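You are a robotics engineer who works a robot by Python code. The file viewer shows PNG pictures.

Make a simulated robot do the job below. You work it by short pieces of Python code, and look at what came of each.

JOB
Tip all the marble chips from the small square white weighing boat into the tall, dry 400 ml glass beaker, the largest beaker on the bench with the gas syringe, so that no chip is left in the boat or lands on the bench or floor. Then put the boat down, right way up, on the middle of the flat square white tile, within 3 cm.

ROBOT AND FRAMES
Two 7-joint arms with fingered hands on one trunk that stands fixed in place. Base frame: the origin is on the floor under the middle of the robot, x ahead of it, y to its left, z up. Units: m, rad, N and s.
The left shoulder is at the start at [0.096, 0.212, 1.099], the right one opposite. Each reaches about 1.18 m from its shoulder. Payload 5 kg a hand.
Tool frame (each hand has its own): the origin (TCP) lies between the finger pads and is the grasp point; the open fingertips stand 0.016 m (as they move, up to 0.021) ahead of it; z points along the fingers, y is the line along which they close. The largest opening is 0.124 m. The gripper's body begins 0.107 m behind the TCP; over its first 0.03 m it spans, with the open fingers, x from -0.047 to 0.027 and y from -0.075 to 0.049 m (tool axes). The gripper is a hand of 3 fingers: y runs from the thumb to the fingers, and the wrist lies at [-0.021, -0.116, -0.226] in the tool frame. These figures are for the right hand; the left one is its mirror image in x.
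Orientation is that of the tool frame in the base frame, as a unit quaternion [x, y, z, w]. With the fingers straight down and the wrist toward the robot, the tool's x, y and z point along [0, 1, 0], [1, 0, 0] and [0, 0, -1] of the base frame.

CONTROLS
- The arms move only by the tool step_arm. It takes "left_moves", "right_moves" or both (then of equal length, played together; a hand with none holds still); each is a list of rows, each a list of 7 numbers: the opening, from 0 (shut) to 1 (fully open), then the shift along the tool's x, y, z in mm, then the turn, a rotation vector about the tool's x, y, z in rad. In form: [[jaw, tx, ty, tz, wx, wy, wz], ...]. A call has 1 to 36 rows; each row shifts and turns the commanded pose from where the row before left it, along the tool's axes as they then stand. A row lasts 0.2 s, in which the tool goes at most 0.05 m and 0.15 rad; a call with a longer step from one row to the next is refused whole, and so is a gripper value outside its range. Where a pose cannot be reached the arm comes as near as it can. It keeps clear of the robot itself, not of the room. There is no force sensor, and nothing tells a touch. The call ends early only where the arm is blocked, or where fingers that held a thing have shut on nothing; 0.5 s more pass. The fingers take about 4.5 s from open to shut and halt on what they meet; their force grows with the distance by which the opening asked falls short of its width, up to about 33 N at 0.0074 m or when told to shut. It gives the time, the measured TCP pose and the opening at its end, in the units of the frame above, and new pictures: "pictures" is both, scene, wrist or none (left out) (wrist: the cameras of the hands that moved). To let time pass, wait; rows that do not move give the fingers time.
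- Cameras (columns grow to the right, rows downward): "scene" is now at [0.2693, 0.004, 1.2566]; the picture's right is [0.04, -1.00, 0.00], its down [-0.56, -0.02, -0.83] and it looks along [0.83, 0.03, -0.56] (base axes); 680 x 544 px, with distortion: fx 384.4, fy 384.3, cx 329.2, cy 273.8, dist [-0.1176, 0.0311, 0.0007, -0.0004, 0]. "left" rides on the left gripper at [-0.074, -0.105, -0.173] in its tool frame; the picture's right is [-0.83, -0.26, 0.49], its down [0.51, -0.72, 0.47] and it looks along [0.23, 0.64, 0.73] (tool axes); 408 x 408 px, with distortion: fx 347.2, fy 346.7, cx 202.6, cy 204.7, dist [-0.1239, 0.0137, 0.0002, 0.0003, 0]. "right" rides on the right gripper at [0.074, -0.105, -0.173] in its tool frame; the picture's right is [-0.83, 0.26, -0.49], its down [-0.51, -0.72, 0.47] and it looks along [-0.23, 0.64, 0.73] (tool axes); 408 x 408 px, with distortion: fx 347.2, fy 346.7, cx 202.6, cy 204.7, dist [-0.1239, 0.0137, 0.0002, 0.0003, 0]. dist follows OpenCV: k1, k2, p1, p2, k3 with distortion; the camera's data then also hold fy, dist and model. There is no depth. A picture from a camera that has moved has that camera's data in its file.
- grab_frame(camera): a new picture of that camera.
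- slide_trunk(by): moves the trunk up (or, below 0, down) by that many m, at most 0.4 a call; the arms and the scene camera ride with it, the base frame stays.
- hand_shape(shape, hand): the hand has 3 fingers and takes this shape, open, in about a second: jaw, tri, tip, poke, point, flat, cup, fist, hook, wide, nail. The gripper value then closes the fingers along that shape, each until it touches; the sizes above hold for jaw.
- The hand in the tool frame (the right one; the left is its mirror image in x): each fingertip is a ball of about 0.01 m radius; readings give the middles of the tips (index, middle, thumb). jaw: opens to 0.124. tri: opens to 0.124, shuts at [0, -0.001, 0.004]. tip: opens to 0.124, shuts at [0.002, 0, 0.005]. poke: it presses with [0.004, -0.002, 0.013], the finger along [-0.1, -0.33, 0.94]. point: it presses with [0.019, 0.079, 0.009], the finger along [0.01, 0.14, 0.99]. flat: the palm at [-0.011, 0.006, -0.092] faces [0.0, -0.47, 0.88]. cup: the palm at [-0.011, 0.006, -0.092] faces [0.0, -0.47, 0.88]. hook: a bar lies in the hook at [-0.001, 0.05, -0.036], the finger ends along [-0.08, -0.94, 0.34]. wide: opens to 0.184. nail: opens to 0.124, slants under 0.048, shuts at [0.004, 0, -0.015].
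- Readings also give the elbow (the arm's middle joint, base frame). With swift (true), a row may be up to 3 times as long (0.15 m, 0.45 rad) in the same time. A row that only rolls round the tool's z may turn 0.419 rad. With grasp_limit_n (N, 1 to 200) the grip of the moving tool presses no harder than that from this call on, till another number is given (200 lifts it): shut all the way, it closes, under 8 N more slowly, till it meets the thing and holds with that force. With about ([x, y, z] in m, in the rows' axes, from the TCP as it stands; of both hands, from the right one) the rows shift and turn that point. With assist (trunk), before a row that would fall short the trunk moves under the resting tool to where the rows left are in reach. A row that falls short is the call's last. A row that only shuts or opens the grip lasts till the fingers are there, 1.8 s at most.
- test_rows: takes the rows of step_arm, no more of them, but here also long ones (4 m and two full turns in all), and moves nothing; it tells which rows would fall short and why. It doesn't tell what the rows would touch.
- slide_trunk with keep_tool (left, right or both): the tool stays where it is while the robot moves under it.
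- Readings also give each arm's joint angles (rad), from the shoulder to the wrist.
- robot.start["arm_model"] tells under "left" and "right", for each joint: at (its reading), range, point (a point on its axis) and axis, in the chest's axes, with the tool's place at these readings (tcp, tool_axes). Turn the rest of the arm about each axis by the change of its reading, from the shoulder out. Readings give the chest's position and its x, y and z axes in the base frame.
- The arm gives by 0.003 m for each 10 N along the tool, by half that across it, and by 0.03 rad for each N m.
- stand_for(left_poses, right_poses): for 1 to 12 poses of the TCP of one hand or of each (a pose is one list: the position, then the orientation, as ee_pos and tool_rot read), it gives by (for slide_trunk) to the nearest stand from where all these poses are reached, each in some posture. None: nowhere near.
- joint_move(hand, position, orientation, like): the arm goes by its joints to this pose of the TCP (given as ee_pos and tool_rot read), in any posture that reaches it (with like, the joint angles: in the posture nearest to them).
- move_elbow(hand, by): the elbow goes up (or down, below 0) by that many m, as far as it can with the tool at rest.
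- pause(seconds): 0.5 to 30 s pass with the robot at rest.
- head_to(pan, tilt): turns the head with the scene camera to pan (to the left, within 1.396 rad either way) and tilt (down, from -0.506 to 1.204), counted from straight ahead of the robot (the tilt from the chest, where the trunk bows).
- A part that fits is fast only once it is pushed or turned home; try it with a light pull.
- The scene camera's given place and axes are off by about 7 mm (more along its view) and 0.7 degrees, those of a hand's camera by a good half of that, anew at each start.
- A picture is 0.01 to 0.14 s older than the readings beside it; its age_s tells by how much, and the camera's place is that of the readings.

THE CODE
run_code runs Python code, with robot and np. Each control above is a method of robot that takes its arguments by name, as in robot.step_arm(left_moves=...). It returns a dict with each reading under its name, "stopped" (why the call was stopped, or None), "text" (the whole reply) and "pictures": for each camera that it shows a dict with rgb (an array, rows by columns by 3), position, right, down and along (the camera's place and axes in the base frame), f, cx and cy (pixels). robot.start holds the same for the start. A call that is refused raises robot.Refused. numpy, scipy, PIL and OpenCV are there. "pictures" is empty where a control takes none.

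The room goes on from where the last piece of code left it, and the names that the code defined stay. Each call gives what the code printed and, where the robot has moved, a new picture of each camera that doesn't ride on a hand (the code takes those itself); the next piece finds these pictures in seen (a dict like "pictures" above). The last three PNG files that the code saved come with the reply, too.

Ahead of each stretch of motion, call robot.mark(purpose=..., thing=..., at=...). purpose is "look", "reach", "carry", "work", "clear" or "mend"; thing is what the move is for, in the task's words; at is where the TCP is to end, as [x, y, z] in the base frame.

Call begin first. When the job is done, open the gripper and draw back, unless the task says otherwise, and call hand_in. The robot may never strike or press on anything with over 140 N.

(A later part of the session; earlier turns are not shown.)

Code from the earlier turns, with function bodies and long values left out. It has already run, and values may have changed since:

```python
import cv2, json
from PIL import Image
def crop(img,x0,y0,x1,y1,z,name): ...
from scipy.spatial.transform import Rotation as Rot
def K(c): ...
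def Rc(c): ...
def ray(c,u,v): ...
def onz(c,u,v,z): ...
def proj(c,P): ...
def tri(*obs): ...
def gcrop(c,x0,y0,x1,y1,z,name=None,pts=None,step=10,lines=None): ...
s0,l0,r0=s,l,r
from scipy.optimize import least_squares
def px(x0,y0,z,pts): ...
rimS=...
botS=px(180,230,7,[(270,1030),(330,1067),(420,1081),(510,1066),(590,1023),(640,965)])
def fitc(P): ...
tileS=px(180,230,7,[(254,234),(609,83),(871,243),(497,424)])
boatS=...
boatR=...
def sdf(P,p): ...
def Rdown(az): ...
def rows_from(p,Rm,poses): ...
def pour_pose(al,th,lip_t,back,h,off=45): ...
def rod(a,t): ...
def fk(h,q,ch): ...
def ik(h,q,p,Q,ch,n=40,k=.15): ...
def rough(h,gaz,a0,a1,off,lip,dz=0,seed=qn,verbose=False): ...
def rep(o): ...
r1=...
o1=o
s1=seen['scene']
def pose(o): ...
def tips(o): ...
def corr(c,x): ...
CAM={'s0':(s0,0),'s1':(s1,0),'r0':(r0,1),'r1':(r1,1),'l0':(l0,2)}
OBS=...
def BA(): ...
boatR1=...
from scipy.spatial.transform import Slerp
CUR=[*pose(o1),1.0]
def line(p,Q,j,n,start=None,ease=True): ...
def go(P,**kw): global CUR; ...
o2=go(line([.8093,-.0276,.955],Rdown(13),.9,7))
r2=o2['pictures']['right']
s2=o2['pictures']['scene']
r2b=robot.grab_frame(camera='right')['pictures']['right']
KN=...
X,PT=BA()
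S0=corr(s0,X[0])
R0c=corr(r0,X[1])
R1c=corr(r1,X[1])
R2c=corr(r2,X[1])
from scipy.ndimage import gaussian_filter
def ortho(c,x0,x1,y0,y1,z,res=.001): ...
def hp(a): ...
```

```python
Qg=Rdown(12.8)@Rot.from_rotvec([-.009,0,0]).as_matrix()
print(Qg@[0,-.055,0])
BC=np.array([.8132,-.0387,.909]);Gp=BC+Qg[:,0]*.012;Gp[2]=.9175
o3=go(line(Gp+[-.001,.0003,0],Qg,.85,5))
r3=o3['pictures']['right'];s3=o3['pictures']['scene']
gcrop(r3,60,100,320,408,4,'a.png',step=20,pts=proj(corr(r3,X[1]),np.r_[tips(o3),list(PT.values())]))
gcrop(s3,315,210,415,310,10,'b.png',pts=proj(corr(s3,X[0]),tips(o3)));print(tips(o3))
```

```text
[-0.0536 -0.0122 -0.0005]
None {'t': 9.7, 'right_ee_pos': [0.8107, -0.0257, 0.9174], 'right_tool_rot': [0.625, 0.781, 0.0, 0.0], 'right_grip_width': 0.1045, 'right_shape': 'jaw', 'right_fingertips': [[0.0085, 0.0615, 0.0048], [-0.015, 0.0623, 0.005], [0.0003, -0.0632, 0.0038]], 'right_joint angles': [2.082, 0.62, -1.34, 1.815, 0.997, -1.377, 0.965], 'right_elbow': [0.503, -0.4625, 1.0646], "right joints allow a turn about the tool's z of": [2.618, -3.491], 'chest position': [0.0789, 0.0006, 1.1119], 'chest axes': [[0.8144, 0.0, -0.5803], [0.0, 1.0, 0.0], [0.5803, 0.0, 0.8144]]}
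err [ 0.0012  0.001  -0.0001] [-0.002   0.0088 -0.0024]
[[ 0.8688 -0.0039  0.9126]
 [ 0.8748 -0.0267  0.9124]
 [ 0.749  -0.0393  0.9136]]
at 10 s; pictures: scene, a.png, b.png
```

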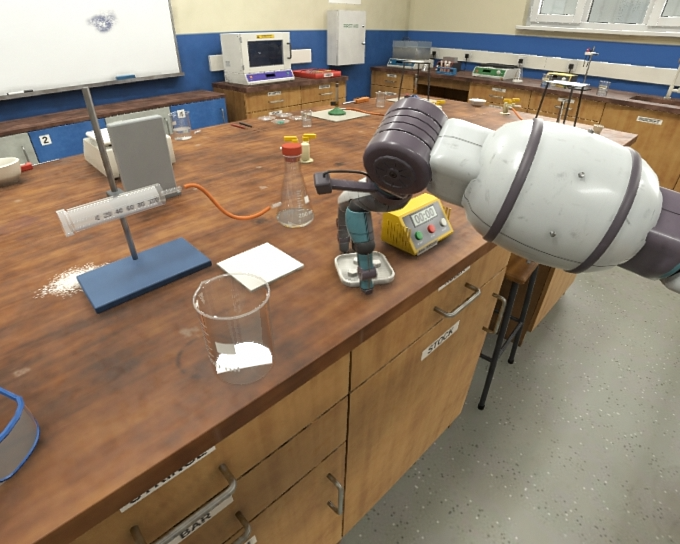

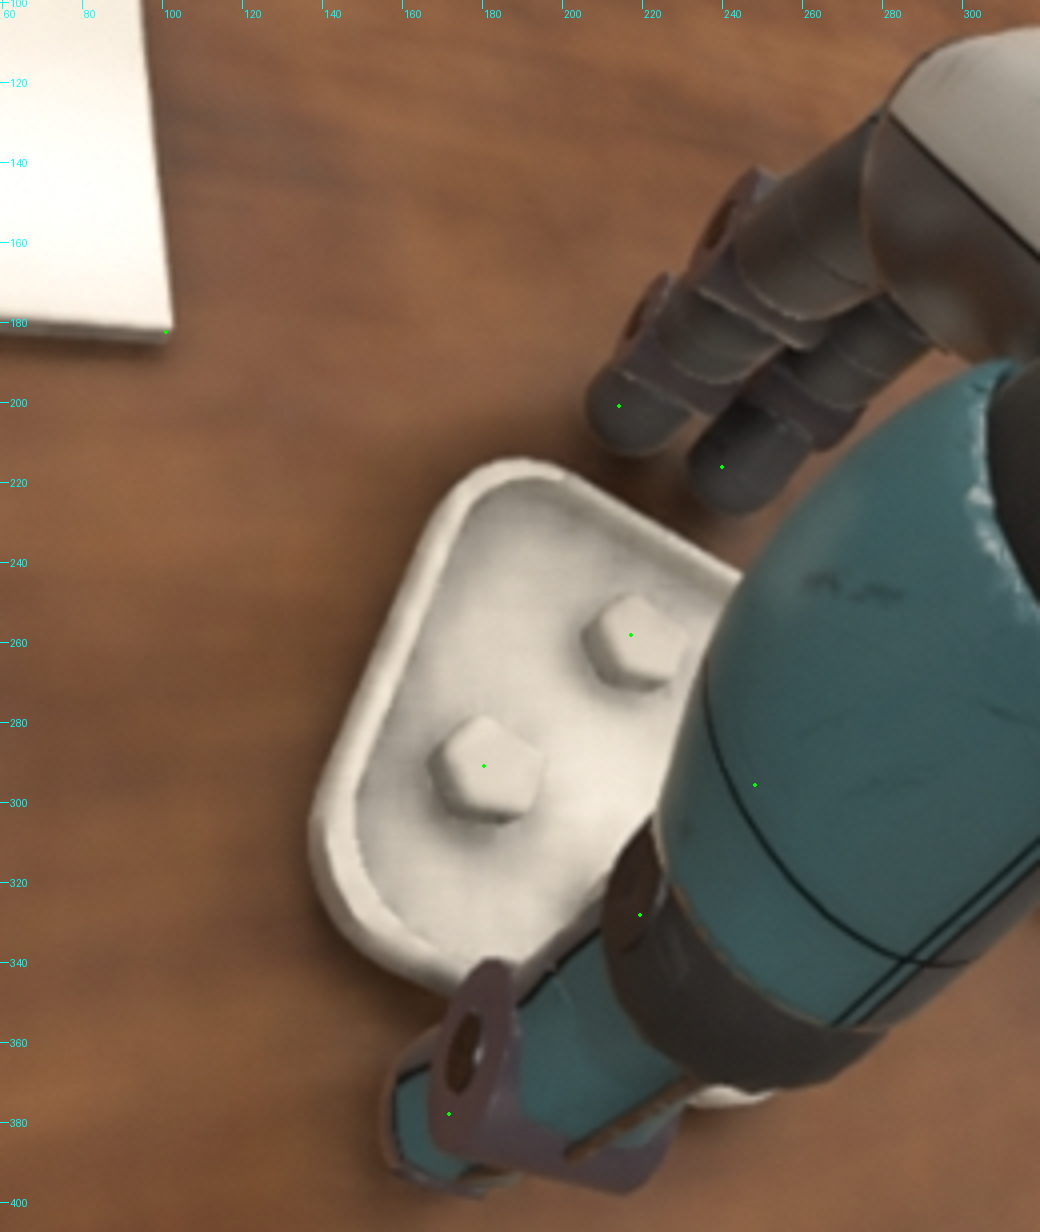

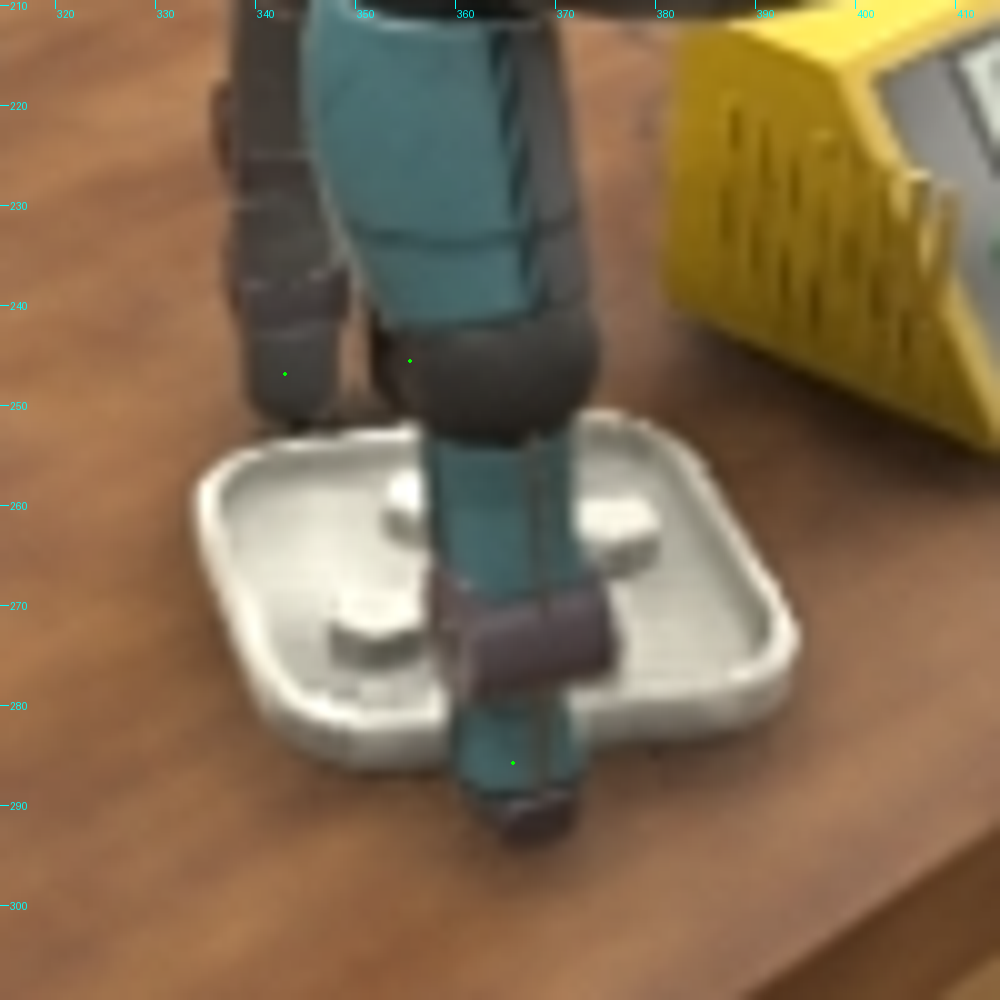

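```python
for o_,c in((o1,r1),(o2,r2),(o3,r3)):
    p,Q=pose(o_);print(Q.T@(c['position']-p),(Q.T@Rc(c)).T.ravel())
S3=corr(s3,X[0]);R3c=corr(r3,X[1])
print('index',tri((S3,343.5,247),(R3c,217.8,201.5)))
print('D',tri((S3,352.2,271),(R3c,182.6,291)))
print('A',tri((S3,357.5,259.2),(R3c,219.4,258.6)))
print('tR',tri((S3,303.9,264.2),(R3c,102.8,181.5)))
boatR3=px(60,100,4,[(735,582),(650,533),(570,483),(520,467),(470,483),(440,530),(400,645),(345,790),(343,850),(365,905),(400,940),(460,975)])
for z in (.905,.909,.913):
    P=np.array([onz(R3c,u,v,z) for u,v in boatR3]);r_=least_squares(lambda p:sdf(P,p),[.81,-.03,0.2,.04,.015]);print(z,r_.x.round(4),np.abs(r_.fun).max().round(4))
def outline(c,yaw,hw,rad,z,n=6):
    out=[]
    for k in range(4):
        for a in np.linspace(0,np.pi/2,n):
            v=np.array([hw-rad+rad*np.cos(a),hw-rad+rad*np.sin(a),0]);out.append(rod([0,0,1],yaw+k*np.pi/2)@v+[c[0],c[1],z])
    return np.array(out)
gcrop(s0,325,243,402,295,14,'a.png',pts=proj(S0,np.r_[outline(BC,.225,.045,.021,.909),outline(BC,.225,.043,.02,.899)]))
```

```text
[ 0.0726 -0.1028 -0.173 ] [-0.8297  0.2628 -0.4925 -0.5076 -0.7225  0.4696 -0.2324  0.6396  0.7327]
[ 0.0729 -0.1051 -0.1724] [-0.8308  0.262  -0.4911 -0.5069 -0.7207  0.4731 -0.23    0.6419  0.7315]
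[ 0.0722 -0.1047 -0.1743] [-0.8302  0.2598 -0.4934 -0.5061 -0.7228  0.4707 -0.2342  0.6404  0.7315]
index (array([ 0.8721, -0.0057,  0.9109]), [array([ 0.4, -0.2]), array([-1.1, -0.4])])
D (array([ 0.7961, -0.0198,  0.9093]), [array([ 0.3, -0.1]), array([-0.7, -0.3])])
A (array([ 0.8334, -0.0296,  0.9093]), [array([ 0.2, -0.1]), array([-0.6, -0.2])])
tR (array([0.8254, 0.0632, 0.9019]), [array([0.1, 0. ]), array([-0.1, -0.1])])
0.905 [ 0.8163 -0.0405  0.2426  0.0439  0.0186] 0.0006
0.909 [ 0.8137 -0.0392  0.2426  0.043   0.0182] 0.0006
0.913 [ 0.811  -0.0378  0.2426  0.0421  0.0178] 0.0006
at 10 s; pictures: a.png
```

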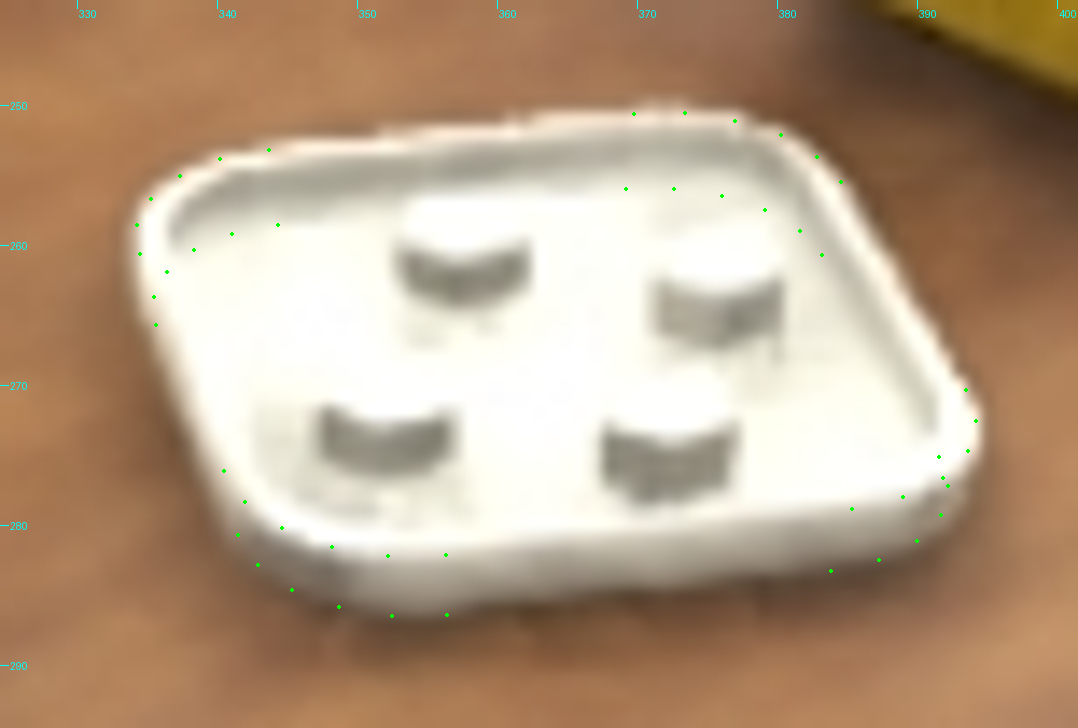

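```python
p=CUR[0]+[-.0008,0,-.0032]
P=[(.81,p,Qg),(.79,p,Qg),(0,p,Qg),(0,p,Qg)]
o4=go(P,grasp_limit_n=6)
r4=o4['pictures']['right'];s4=o4['pictures']['scene']
gcrop(r4,60,100,320,408,4,'a.png',step=20)
gcrop(s4,315,210,415,310,10,'b.png');print(tips(o4));print(o4['text'])
```

```text
None {'t': 11.3, 'right_ee_pos': [0.8093, -0.0261, 0.9161], 'right_tool_rot': [0.625, 0.781, 0.002, 0.002], 'right_grip_width': 0.0956, 'right_shape': 'jaw', 'right_fingertips': [[0.0074, 0.0533, 0.0064], [-0.0148, 0.0593, 0.0043], [-0.0003, -0.0541, 0.0037]], 'right_joint angles': [2.077, 0.621, -1.34, 1.822, 0.99, -1.375, 0.969], 'right_elbow': [0.5017, -0.4626, 1.0604], "right joints allow a turn about the tool's z of": [2.269, -3.491], 'chest position': [0.0793, -0.0006, 1.1126], 'chest axes': [[0.8145, 0.0, -0.5801], [0.0, 1.0, 0.0], [0.5801, 0.0, 0.8145]]}
err [0.0006 0.0006 0.0018] [-0.0014  0.0032 -0.0024]
[[ 0.8597 -0.0072  0.91  ]
 [ 0.8704 -0.0275  0.9121]
 [ 0.7566 -0.0382  0.9121]]
t: 11.3
left_ee_pos: [0.6816, 0.3946, 1.3451]
left_tool_rot: [0.707, 0.707, 0.001, 0.001]
left_grip_width: 0.1238
left_shape: jaw
left_fingertips: [[-0.0095, 0.0705, 0.0036], [0.0157, 0.0705, 0.0048], [-0.0011, -0.0725, 0.0019]]
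left_joint angles: [0.36, 2.208, 0.796, 1.592, 1.95, -1.367, 0.468]
left_elbow: [0.199, 0.5811, 1.3894]
right_ee_pos: [0.8093, -0.0261, 0.9161]
right_tool_rot: [0.625, 0.781, 0.002, 0.002]
right_grip_width: 0.0956
right_shape: jaw
right_fingertips: [[0.0074, 0.0533, 0.0064], [-0.0148, 0.0593, 0.0043], [-0.0003, -0.0541, 0.0037]]
right_joint angles: [2.077, 0.621, -1.34, 1.822, 0.99, -1.375, 0.969]
right_elbow: [0.5017, -0.4626, 1.0604]
right joints allow a turn about the tool's z of: [2.269, -3.491]
trunk travel left (down, up): [-0.289, 0.275]
chest position: [0.0793, -0.0006, 1.1126]
chest axes: [[0.8145, 0.0, -0.5801], [0.0, 1.0, 0.0], [0.5801, 0.0, 0.8145]]
head pan, tilt: [0.042, 0.599]
at 11 s; pictures: scene, a.png, b.png
```

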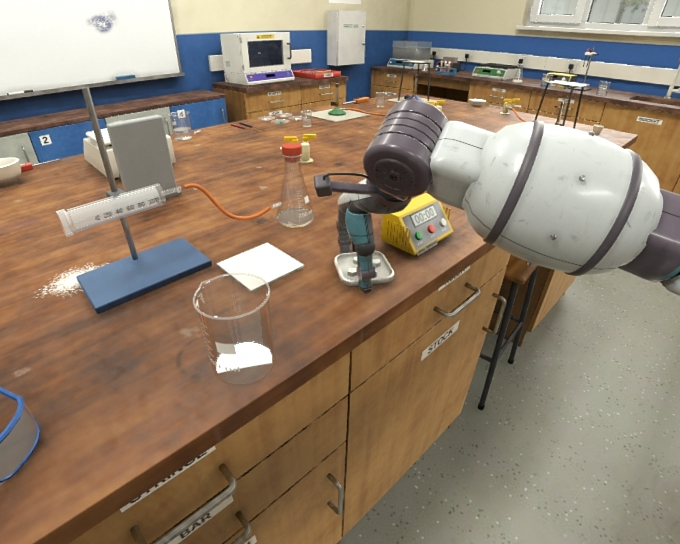

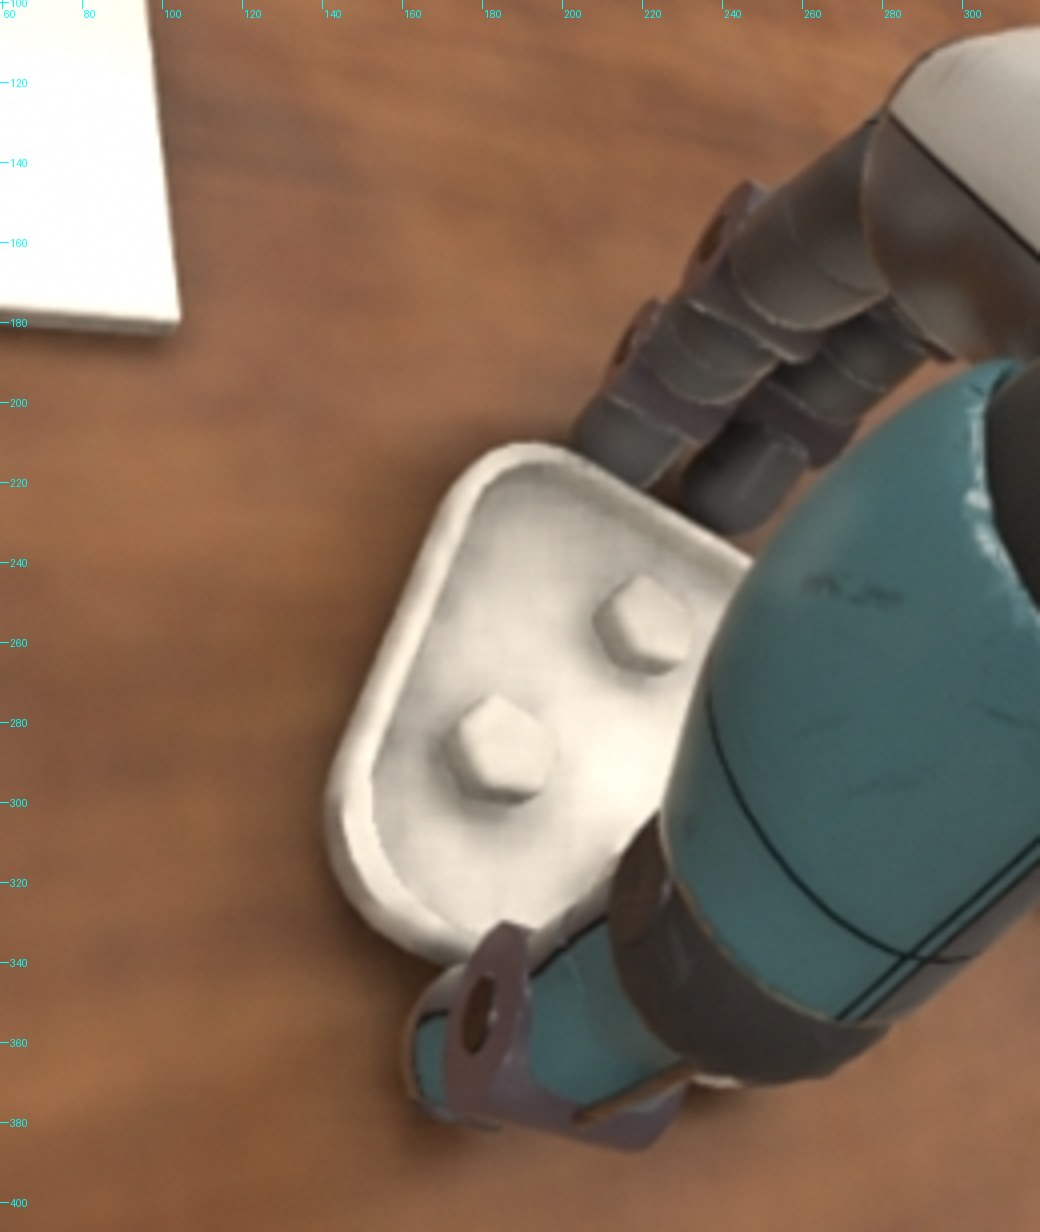

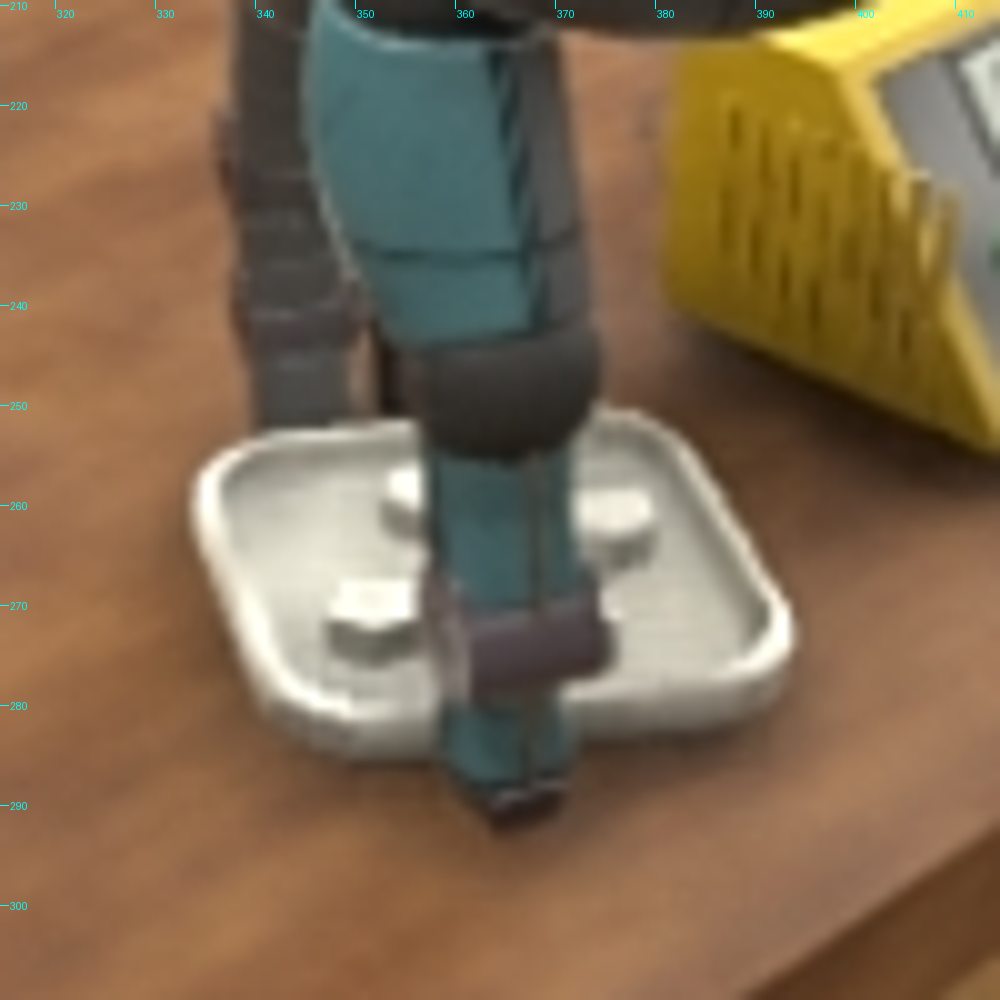

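```python
p=CUR[0]+[0,0,.0028]
o5=go([(0,p,Qg)]*4)
r5=o5['pictures']['right'];s5=o5['pictures']['scene']
gcrop(r5,60,100,320,408,4,'a.png',step=20)
gcrop(s5,315,210,415,310,10,'b.png');print(tips(o5))
```

```text
None {'t': 12.4, 'right_ee_pos': [0.8096, -0.0254, 0.9169], 'right_tool_rot': [0.625, 0.781, 0.002, 0.002], 'right_grip_width': 0.0874, 'right_shape': 'jaw', 'right_fingertips': [[0.0099, 0.0529, 0.0048], [-0.015, 0.0537, 0.0043], [-0.0003, -0.0541, 0.0037]], 'right_joint angles': [2.079, 0.621, -1.339, 1.822, 0.991, -1.377, 0.969], 'right_elbow': [0.5048, -0.464, 1.0609], "right joints allow a turn about the tool's z of": [2.269, -3.491], 'chest position': [0.0798, -0.0006, 1.1125], 'chest axes': [[0.8143, 0.0, -0.5805], [0.0, 1.0, 0.0], [0.5805, 0.0, 0.8143]]}
err [ 0.0009  0.0013 -0.0002] [-0.0014  0.0032 -0.0024]
[[ 0.8591 -0.0041  0.9124]
 [ 0.8653 -0.0283  0.9129]
 [ 0.7569 -0.0375  0.9129]]
at 12 s; pictures: scene, a.png, b.png
```

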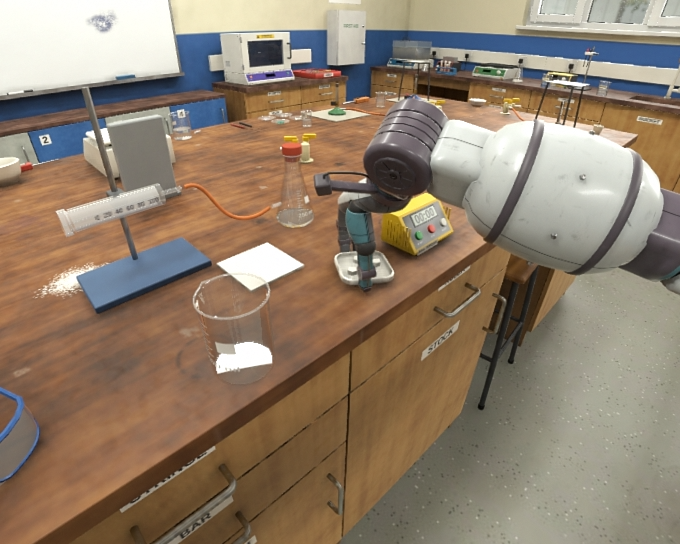

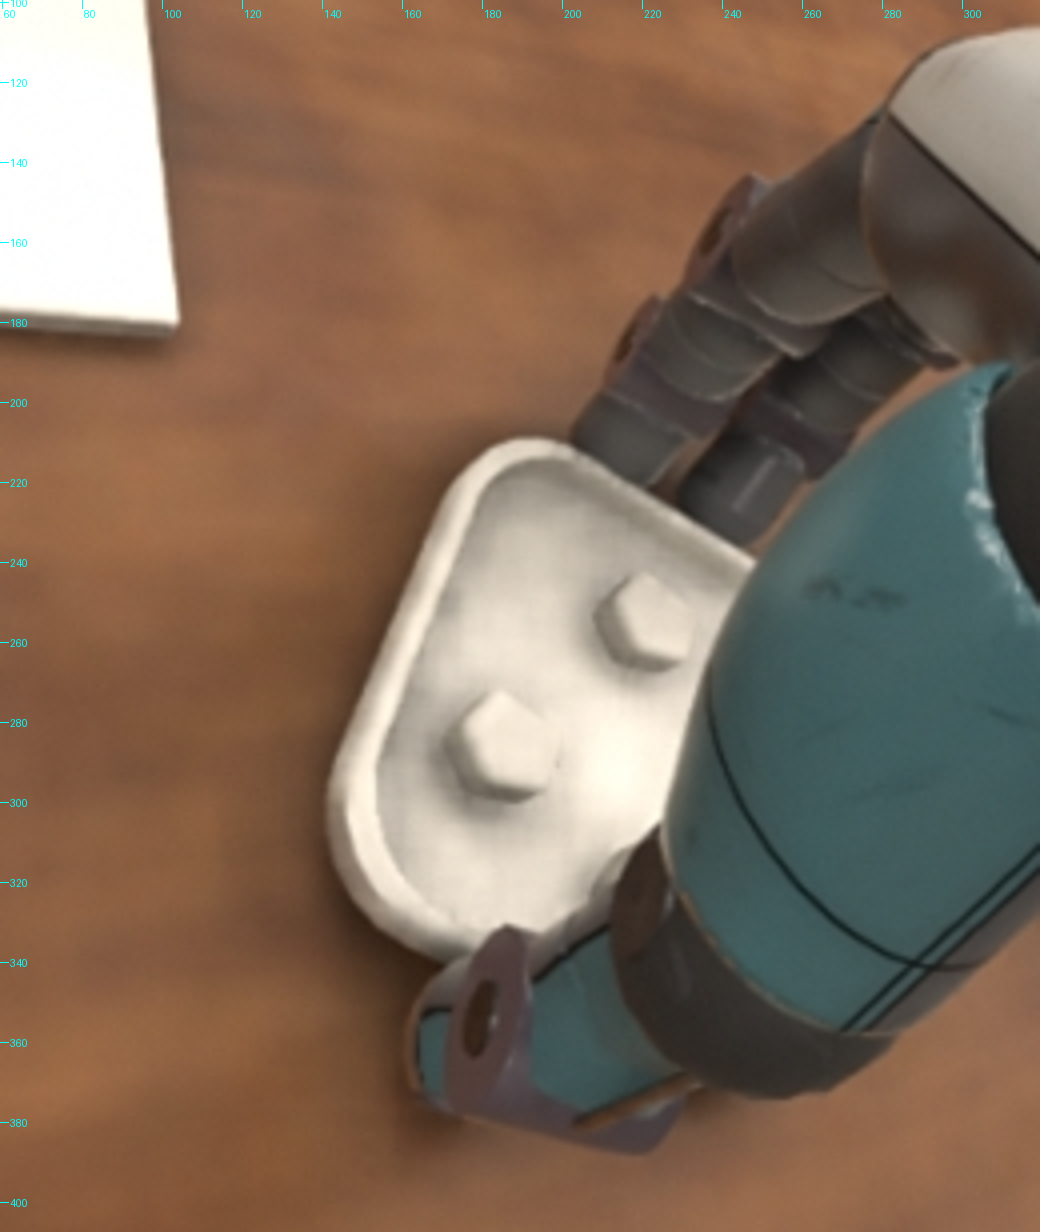

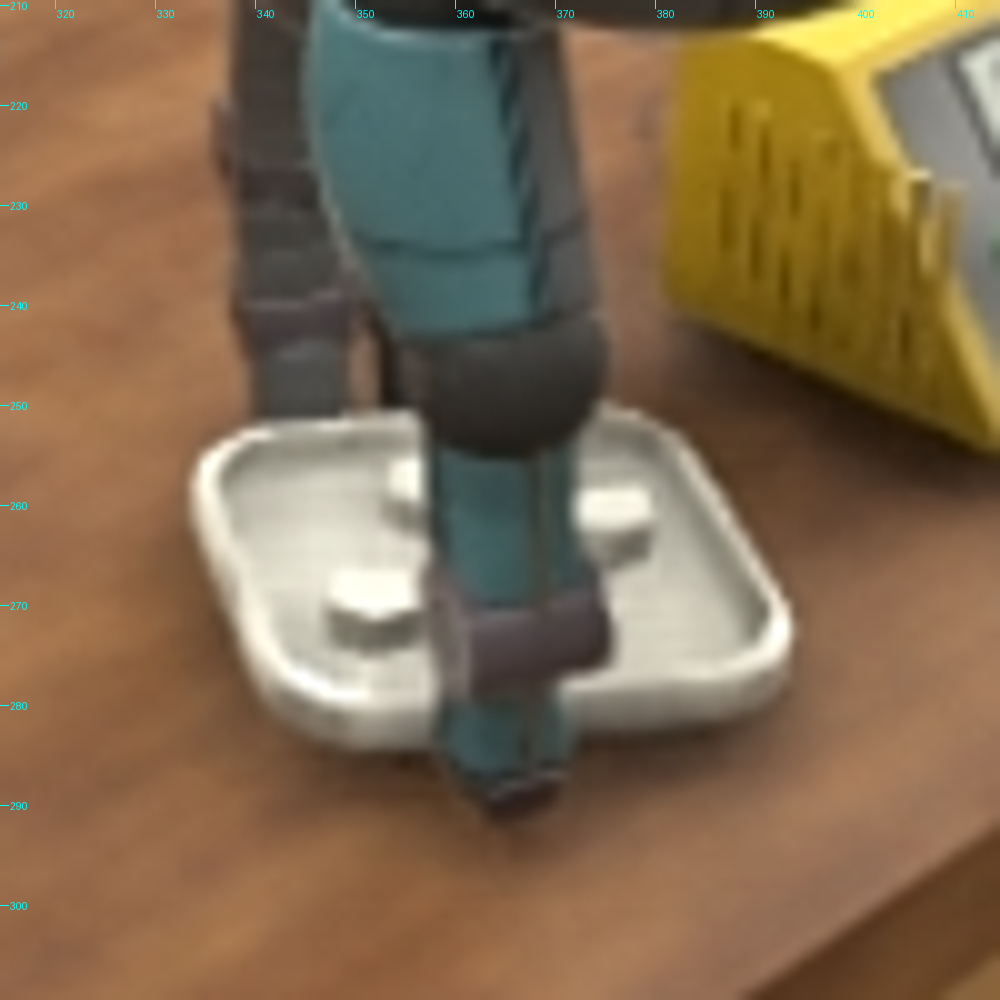

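```python
for z in (.899,.901): print('bot',z,fitc(np.array([onz(S0,u,v,z) for u,v in botS])))
for z in (1.0,1.005,1.01): print('rim',z,fitc(np.array([onz(S0,u,v,z) for u,v in rimS])))
T=np.array([onz(S0,u,v,.9035) for u,v in tileS]);TC=T.mean(0);print(T,TC)
robot.mark(purpose='carry',thing='weighing boat with marble chips',at=[.59,.19,1.05])
o6=go(line(CUR[0]+[0,0,.035],Qg,0,5))
r6=o6['pictures']['right'];s6=o6['pictures']['scene']
gcrop(r6,60,100,320,408,4,'a.png',step=20)
gcrop(s6,315,200,415,300,10,'b.png');print(tips(o6))
```

```text
bot 0.899 (array([0.6012, 0.121 , 0.0379]), np.float64(0.0001))
bot 0.901 (array([0.5994, 0.1203, 0.0377]), np.float64(0.0001))
rim 1.0 (array([0.6086, 0.1235, 0.0421]), np.float64(0.0015))
rim 1.005 (array([0.6021, 0.1212, 0.0413]), np.float64(0.0014))
rim 1.01 (array([0.5955, 0.1189, 0.0405]), np.float64(0.0014))
[[0.821  0.2172 0.9035]
 [0.8996 0.1409 0.9035]
 [0.8219 0.0629 0.9035]
 [0.7445 0.1401 0.9035]] [0.8218 0.1403 0.9035]
None {'t': 13.8, 'right_ee_pos': [0.8096, -0.0261, 0.9532], 'right_tool_rot': [0.625, 0.781, 0.002, 0.002], 'right_grip_width': 0.0873, 'right_shape': 'jaw', 'right_fingertips': [[0.0099, 0.0529, 0.0048], [-0.015, 0.0537, 0.0043], [-0.0003, -0.0541, 0.0037]], 'right_joint angles': [2.128, 0.616, -1.323, 1.812, 1.04, -1.408, 0.955], 'right_elbow': [0.5058, -0.4582, 1.0774], "right joints allow a turn about the tool's z of": [2.618, -3.491], 'chest position': [0.0796, -0.0004, 1.1103], 'chest axes': [[0.8137, -0.0001, -0.5813], [0.0, 1.0, -0.0001], [0.5813, 0.0, 0.8137]]}
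err [0.0009 0.0006 0.0011] [-0.0014  0.0032 -0.0024]
[[ 0.8591 -0.0048  0.9487]
 [ 0.8653 -0.029   0.9492]
 [ 0.7569 -0.0382  0.9492]]
at 14 s; pictures: scene, a.png, b.png
```

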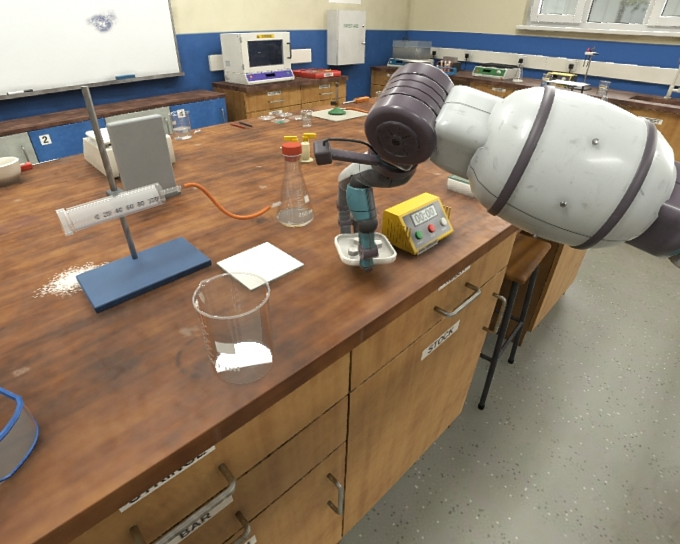

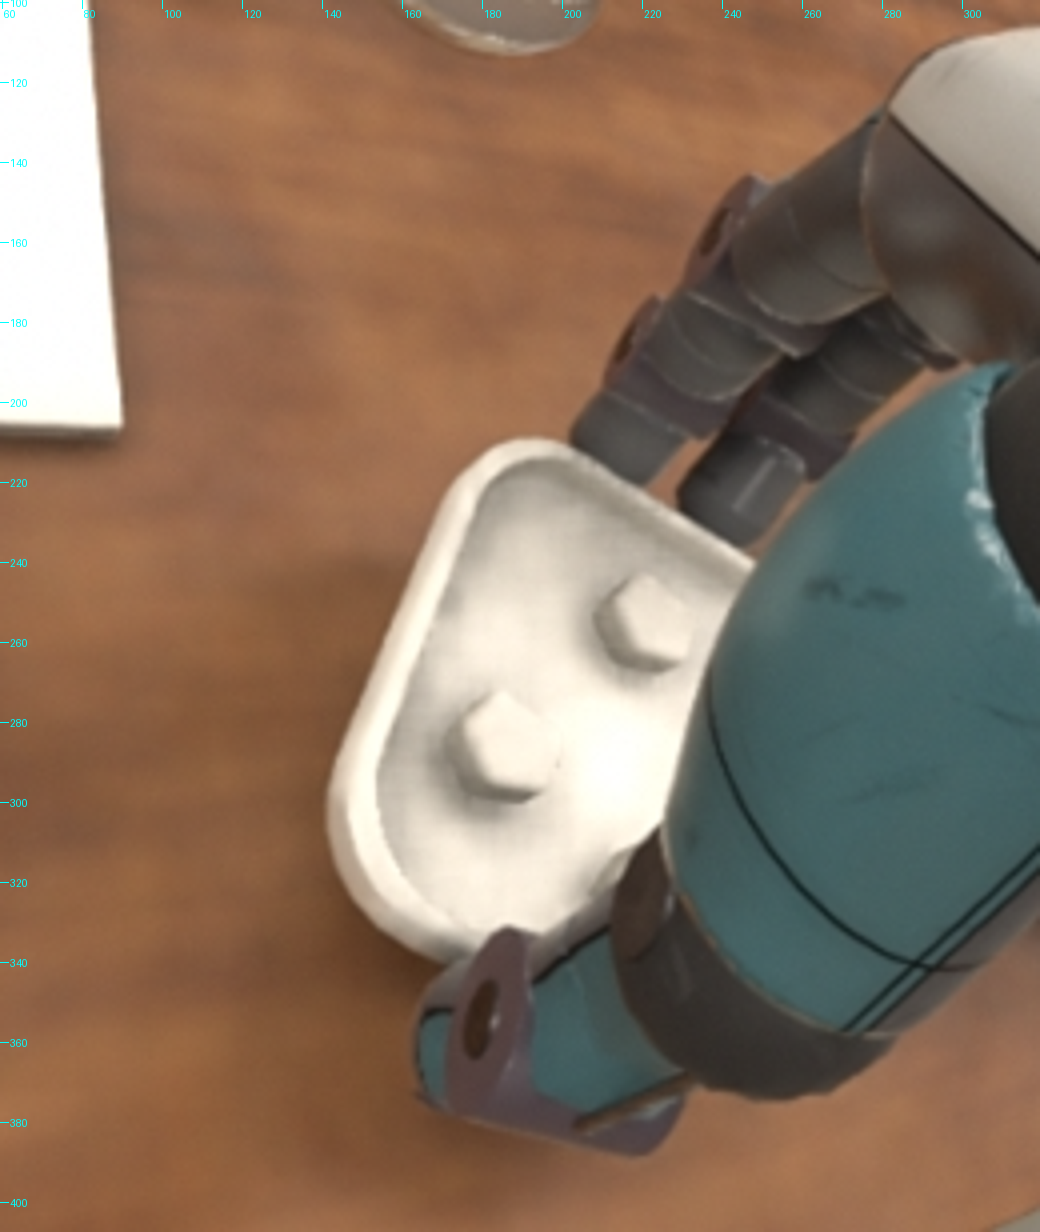

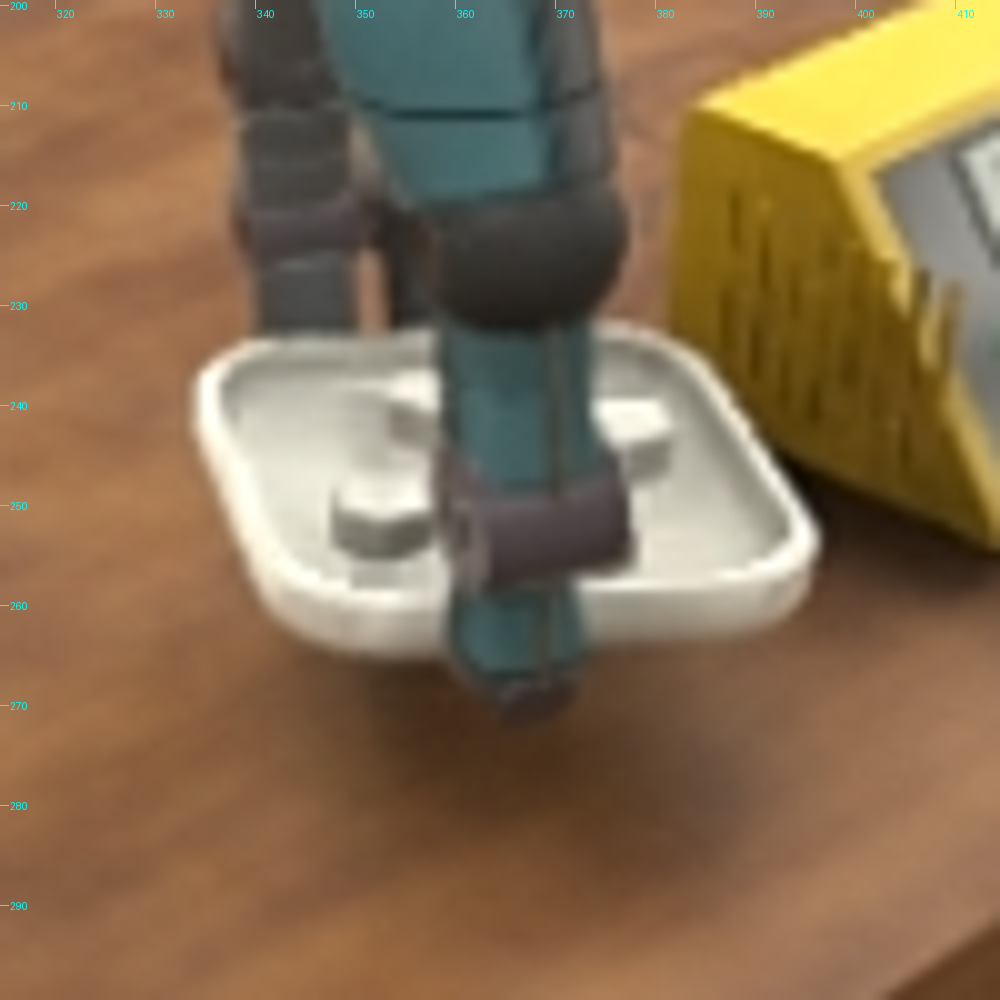

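```python
p6,Q6=pose(o6);R6=corr(r6,X[1])
def tool_ray(u,v,ax,val):
    o_=Q6.T@(R6['position']-p6);d=Q6.T@ray(R6,u,v);return o_+d*(val-o_[ax])/d[ax]
for uv in[(216,185),(238,157),(292,122),(320,107)]: print(tool_ray(*uv,0,.021))
for uv in[(180,354),(215,322)]: print(tool_ray(*uv,0,.013))
boatR6=px(60,100,4,[(745,570),(660,516),(580,466),(535,450),(480,466),(448,515),(410,630),(365,750),(358,830),(380,885),(420,925),(465,945)])
P=np.array([tool_ray(u,v,2,.005) for u,v in boatR6]);print(least_squares(lambda p:sdf(P,[*p,.043,.0182]),[-.012,0,0]).x)
BK=np.array([.600,.1207,1.0065]);LIP=np.array([-.050,.038,.005])
def chain(pts,rs,n=6):
    return [np.r_[np.array(a)*(1-f)+np.array(b)*f,ra*(1-f)+rb*f] for a,b,ra,rb in zip(pts,pts[1:],rs,rs[1:]) for f in np.linspace(0,1,n)]
HS=np.array(chain([(-.015,.054,.004),(-.016,.064,-.017),(-.017,.066,-.042),(-.02,.045,-.085),(-.015,-.04,-.135),(-.021,-.083,-.18),(-.021,-.116,-.226)],[.01,.014,.015,.019,.035,.05,.06])+chain([(0,-.054,.004),(0,-.065,-.02),(0,-.06,-.06),(0,-.04,-.11)],[.011,.016,.018,.025]))
BS=np.c_[np.r_[outline([-.012,0],0,.045,.02,.005),outline([-.012,0],0,.044,.02,.015),[[x,.044,.015] for x in np.linspace(-.036,.012,8)],[[-.056,y,.015] for y in np.linspace(-.024,.024,8)]],np.zeros(64)]
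def clear(p,Q,S):
    W=p+S[:,:3]@Q.T-BK;dr=np.hypot(W[:,0],W[:,1])-.042
    return (np.hypot(dr,np.maximum(W[:,2],0))-S[:,3]).min()
for h in(.02,.027,.035):
  print(h,[(th,round(1000*clear(*pour_pose(-75,th,LIP,.012,h,-45),HS)),round(1000*clear(*pour_pose(-75,th,LIP,.012,h,-45),BS))) for th in range(0,151,15)])
for al in(-70,-80):
  P=[(0,np.array([.77,.02,1.05]),Rdown(5))]+[(0,*pour_pose(al,th,LIP,.012,.03,-45)) for th in [*range(0,141,10),100,50,0]]+[(0,TC+[0,.012,.02],Rdown(0))]
  print(robot.test_rows(right_moves=rows_from(CUR[0],CUR[1],P))['text'])
```

```text
[ 0.021   0.0514 -0.0182]
[ 0.021   0.0601 -0.0407]
[ 0.021   0.0391 -0.0936]
[ 0.021   0.029  -0.1128]
[ 0.013  -0.0583 -0.0238]
[ 0.013  -0.0484 -0.0499]
[-0.0124  0.0009 -0.0066]
0.02 [(0, 11, 10), (15, 15, 15), (30, 18, 19), (45, 20, 22), (60, 22, 25), (75, 17, 26), (90, 11, 28), (105, 2, 30), (120, -6, 33), (135, -11, 34), (150, -13, 34)]
0.027 [(0, 18, 17), (15, 21, 22), (30, 25, 26), (45, 27, 28), (60, 29, 30), (75, 24, 32), (90, 18, 34), (105, 7, 36), (120, -2, 38), (135, -9, 39), (150, -13, 39)]
0.035 [(0, 26, 25), (15, 29, 30), (30, 33, 33), (45, 35, 35), (60, 37, 37), (75, 32, 38), (90, 26, 40), (105, 14, 43), (120, 3, 45), (135, -7, 44), (150, -13, 45)]
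every row is in reach
right fingertips at the last pose, as now bent (base frame): [[0.876, 0.161, 0.917], [0.877, 0.137, 0.918], [0.769, 0.152, 0.919]]
every row is in reach
right fingertips at the last pose, as now bent (base frame): [[0.876, 0.161, 0.917], [0.877, 0.137, 0.918], [0.769, 0.152, 0.919]]
at 14 s; pictures: scene
```

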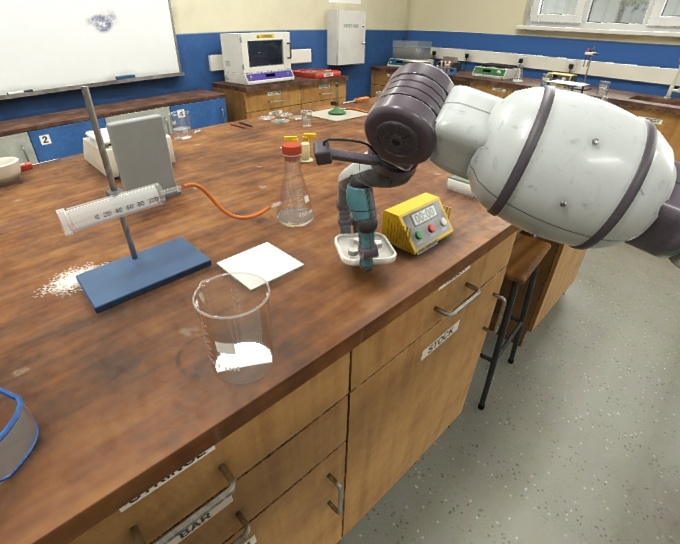

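```python
AL=-78
def bez(ctrl,Q0,Q1,n,j=0):
    from math import comb
    sl=Slerp([0,1],Rot.from_matrix([Q0,Q1]));m=len(ctrl)-1;out=[]
    for i in range(1,n+1):
        f=i/n;f=min(1,.25*f+.75*(.5-.5*np.cos(np.pi*f)))
        out.append((j,sum(comb(m,k)*f**k*(1-f)**(m-k)*np.array(c) for k,c in enumerate(ctrl)),sl(f).as_matrix()))
    return out
pe,Qe=pour_pose(AL,5,LIP,.014,.03,-45);print(pe)
P=bez([CUR[0],CUR[0]+[-.02,.02,.11],pe+[.08,-.06,.03],pe],CUR[1],Qe,18)
print([(round(1000*clear(p,Q,HS)),round(1000*clear(p,Q,BS))) for _,p,Q in P])
print('syringe end',tri((S0,63,222),(corr(l0,X[2]),294,323)),'rod top',tri((S0,85,88),(corr(l0,X[2]),245.5,205)))
t=robot.test_rows(right_moves=rows_from(CUR[0],CUR[1],P))['text'];print(t)
if t.startswith('every') and min(clear(p,Q,np.r_[HS,BS]) for _,p,Q in P)>.015:
    o7=go(P)
    def look(o,box=(130,170,330,395)):
        p,Q=pose(o);S=corr(o['pictures']['scene'],X[0]);Rr=corr(o['pictures']['right'],X[1])
        rim=BK+.041*np.array([[np.cos(a),np.sin(a),0] for a in np.linspace(0,6.28,24)])
        pts=np.r_[p+BS[:24,:3]@Q.T,tips(o),rim,[BK]]
        gcrop(S,*box,5,'a.png',step=20,pts=proj(S,pts));gcrop(Rr,0,0,408,408,2,'b.png',step=40,pts=proj(Rr,pts));print('lip',p+Q@LIP-BK)
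    look(o7)
```

```text
[0.5926 0.1964 1.0469]
[(157, 165), (152, 162), (144, 156), (133, 146), (118, 132), (102, 115), (84, 96), (65, 74), (47, 55), (38, 43), (41, 38), (42, 37), (41, 34), (42, 31), (33, 29), (28, 26), (24, 23), (22, 22)]
syringe end (array([0.7312, 0.4029, 1.0272]), [array([-1. ,  0.4]), array([ 0.3, -0.9])]) rod top (array([0.8257, 0.3686, 1.1931]), [array([-0.7,  0.3]), array([ 0.3, -0.8])])
every row is in reach
right fingertips at the last pose, as now bent (base frame): [[0.644, 0.176, 1.039], [0.632, 0.155, 1.038], [0.55, 0.227, 1.047]]
None {'t': 17.8, 'right_ee_pos': [0.5926, 0.1971, 1.0488], 'right_tool_rot': [0.878, 0.477, 0.01, -0.043], 'right_grip_width': 0.0857, 'right_shape': 'jaw', 'right_fingertips': [[0.0099, 0.0529, 0.0048], [-0.015, 0.0537, 0.0043], [-0.0007, -0.0534, 0.0044]], 'right_joint angles': [2.628, 0.087, -1.583, 1.845, 1.531, -1.831, 2.288], 'right_elbow': [0.5311, -0.219, 1.3036], "right joints allow a turn about the tool's z of": [1.222, -4.887], 'chest position': [0.0797, -0.0001, 1.1126], 'chest axes': [[0.8147, 0.0001, -0.5799], [-0.0001, 1.0, 0.0001], [0.5799, 0.0, 0.8147]]}
err [0.     0.0007 0.0019] [-0.0002  0.0053  0.0007]
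lip [-0.0029  0.0144  0.0319]
at 18 s; pictures: scene, a.png, b.png
```

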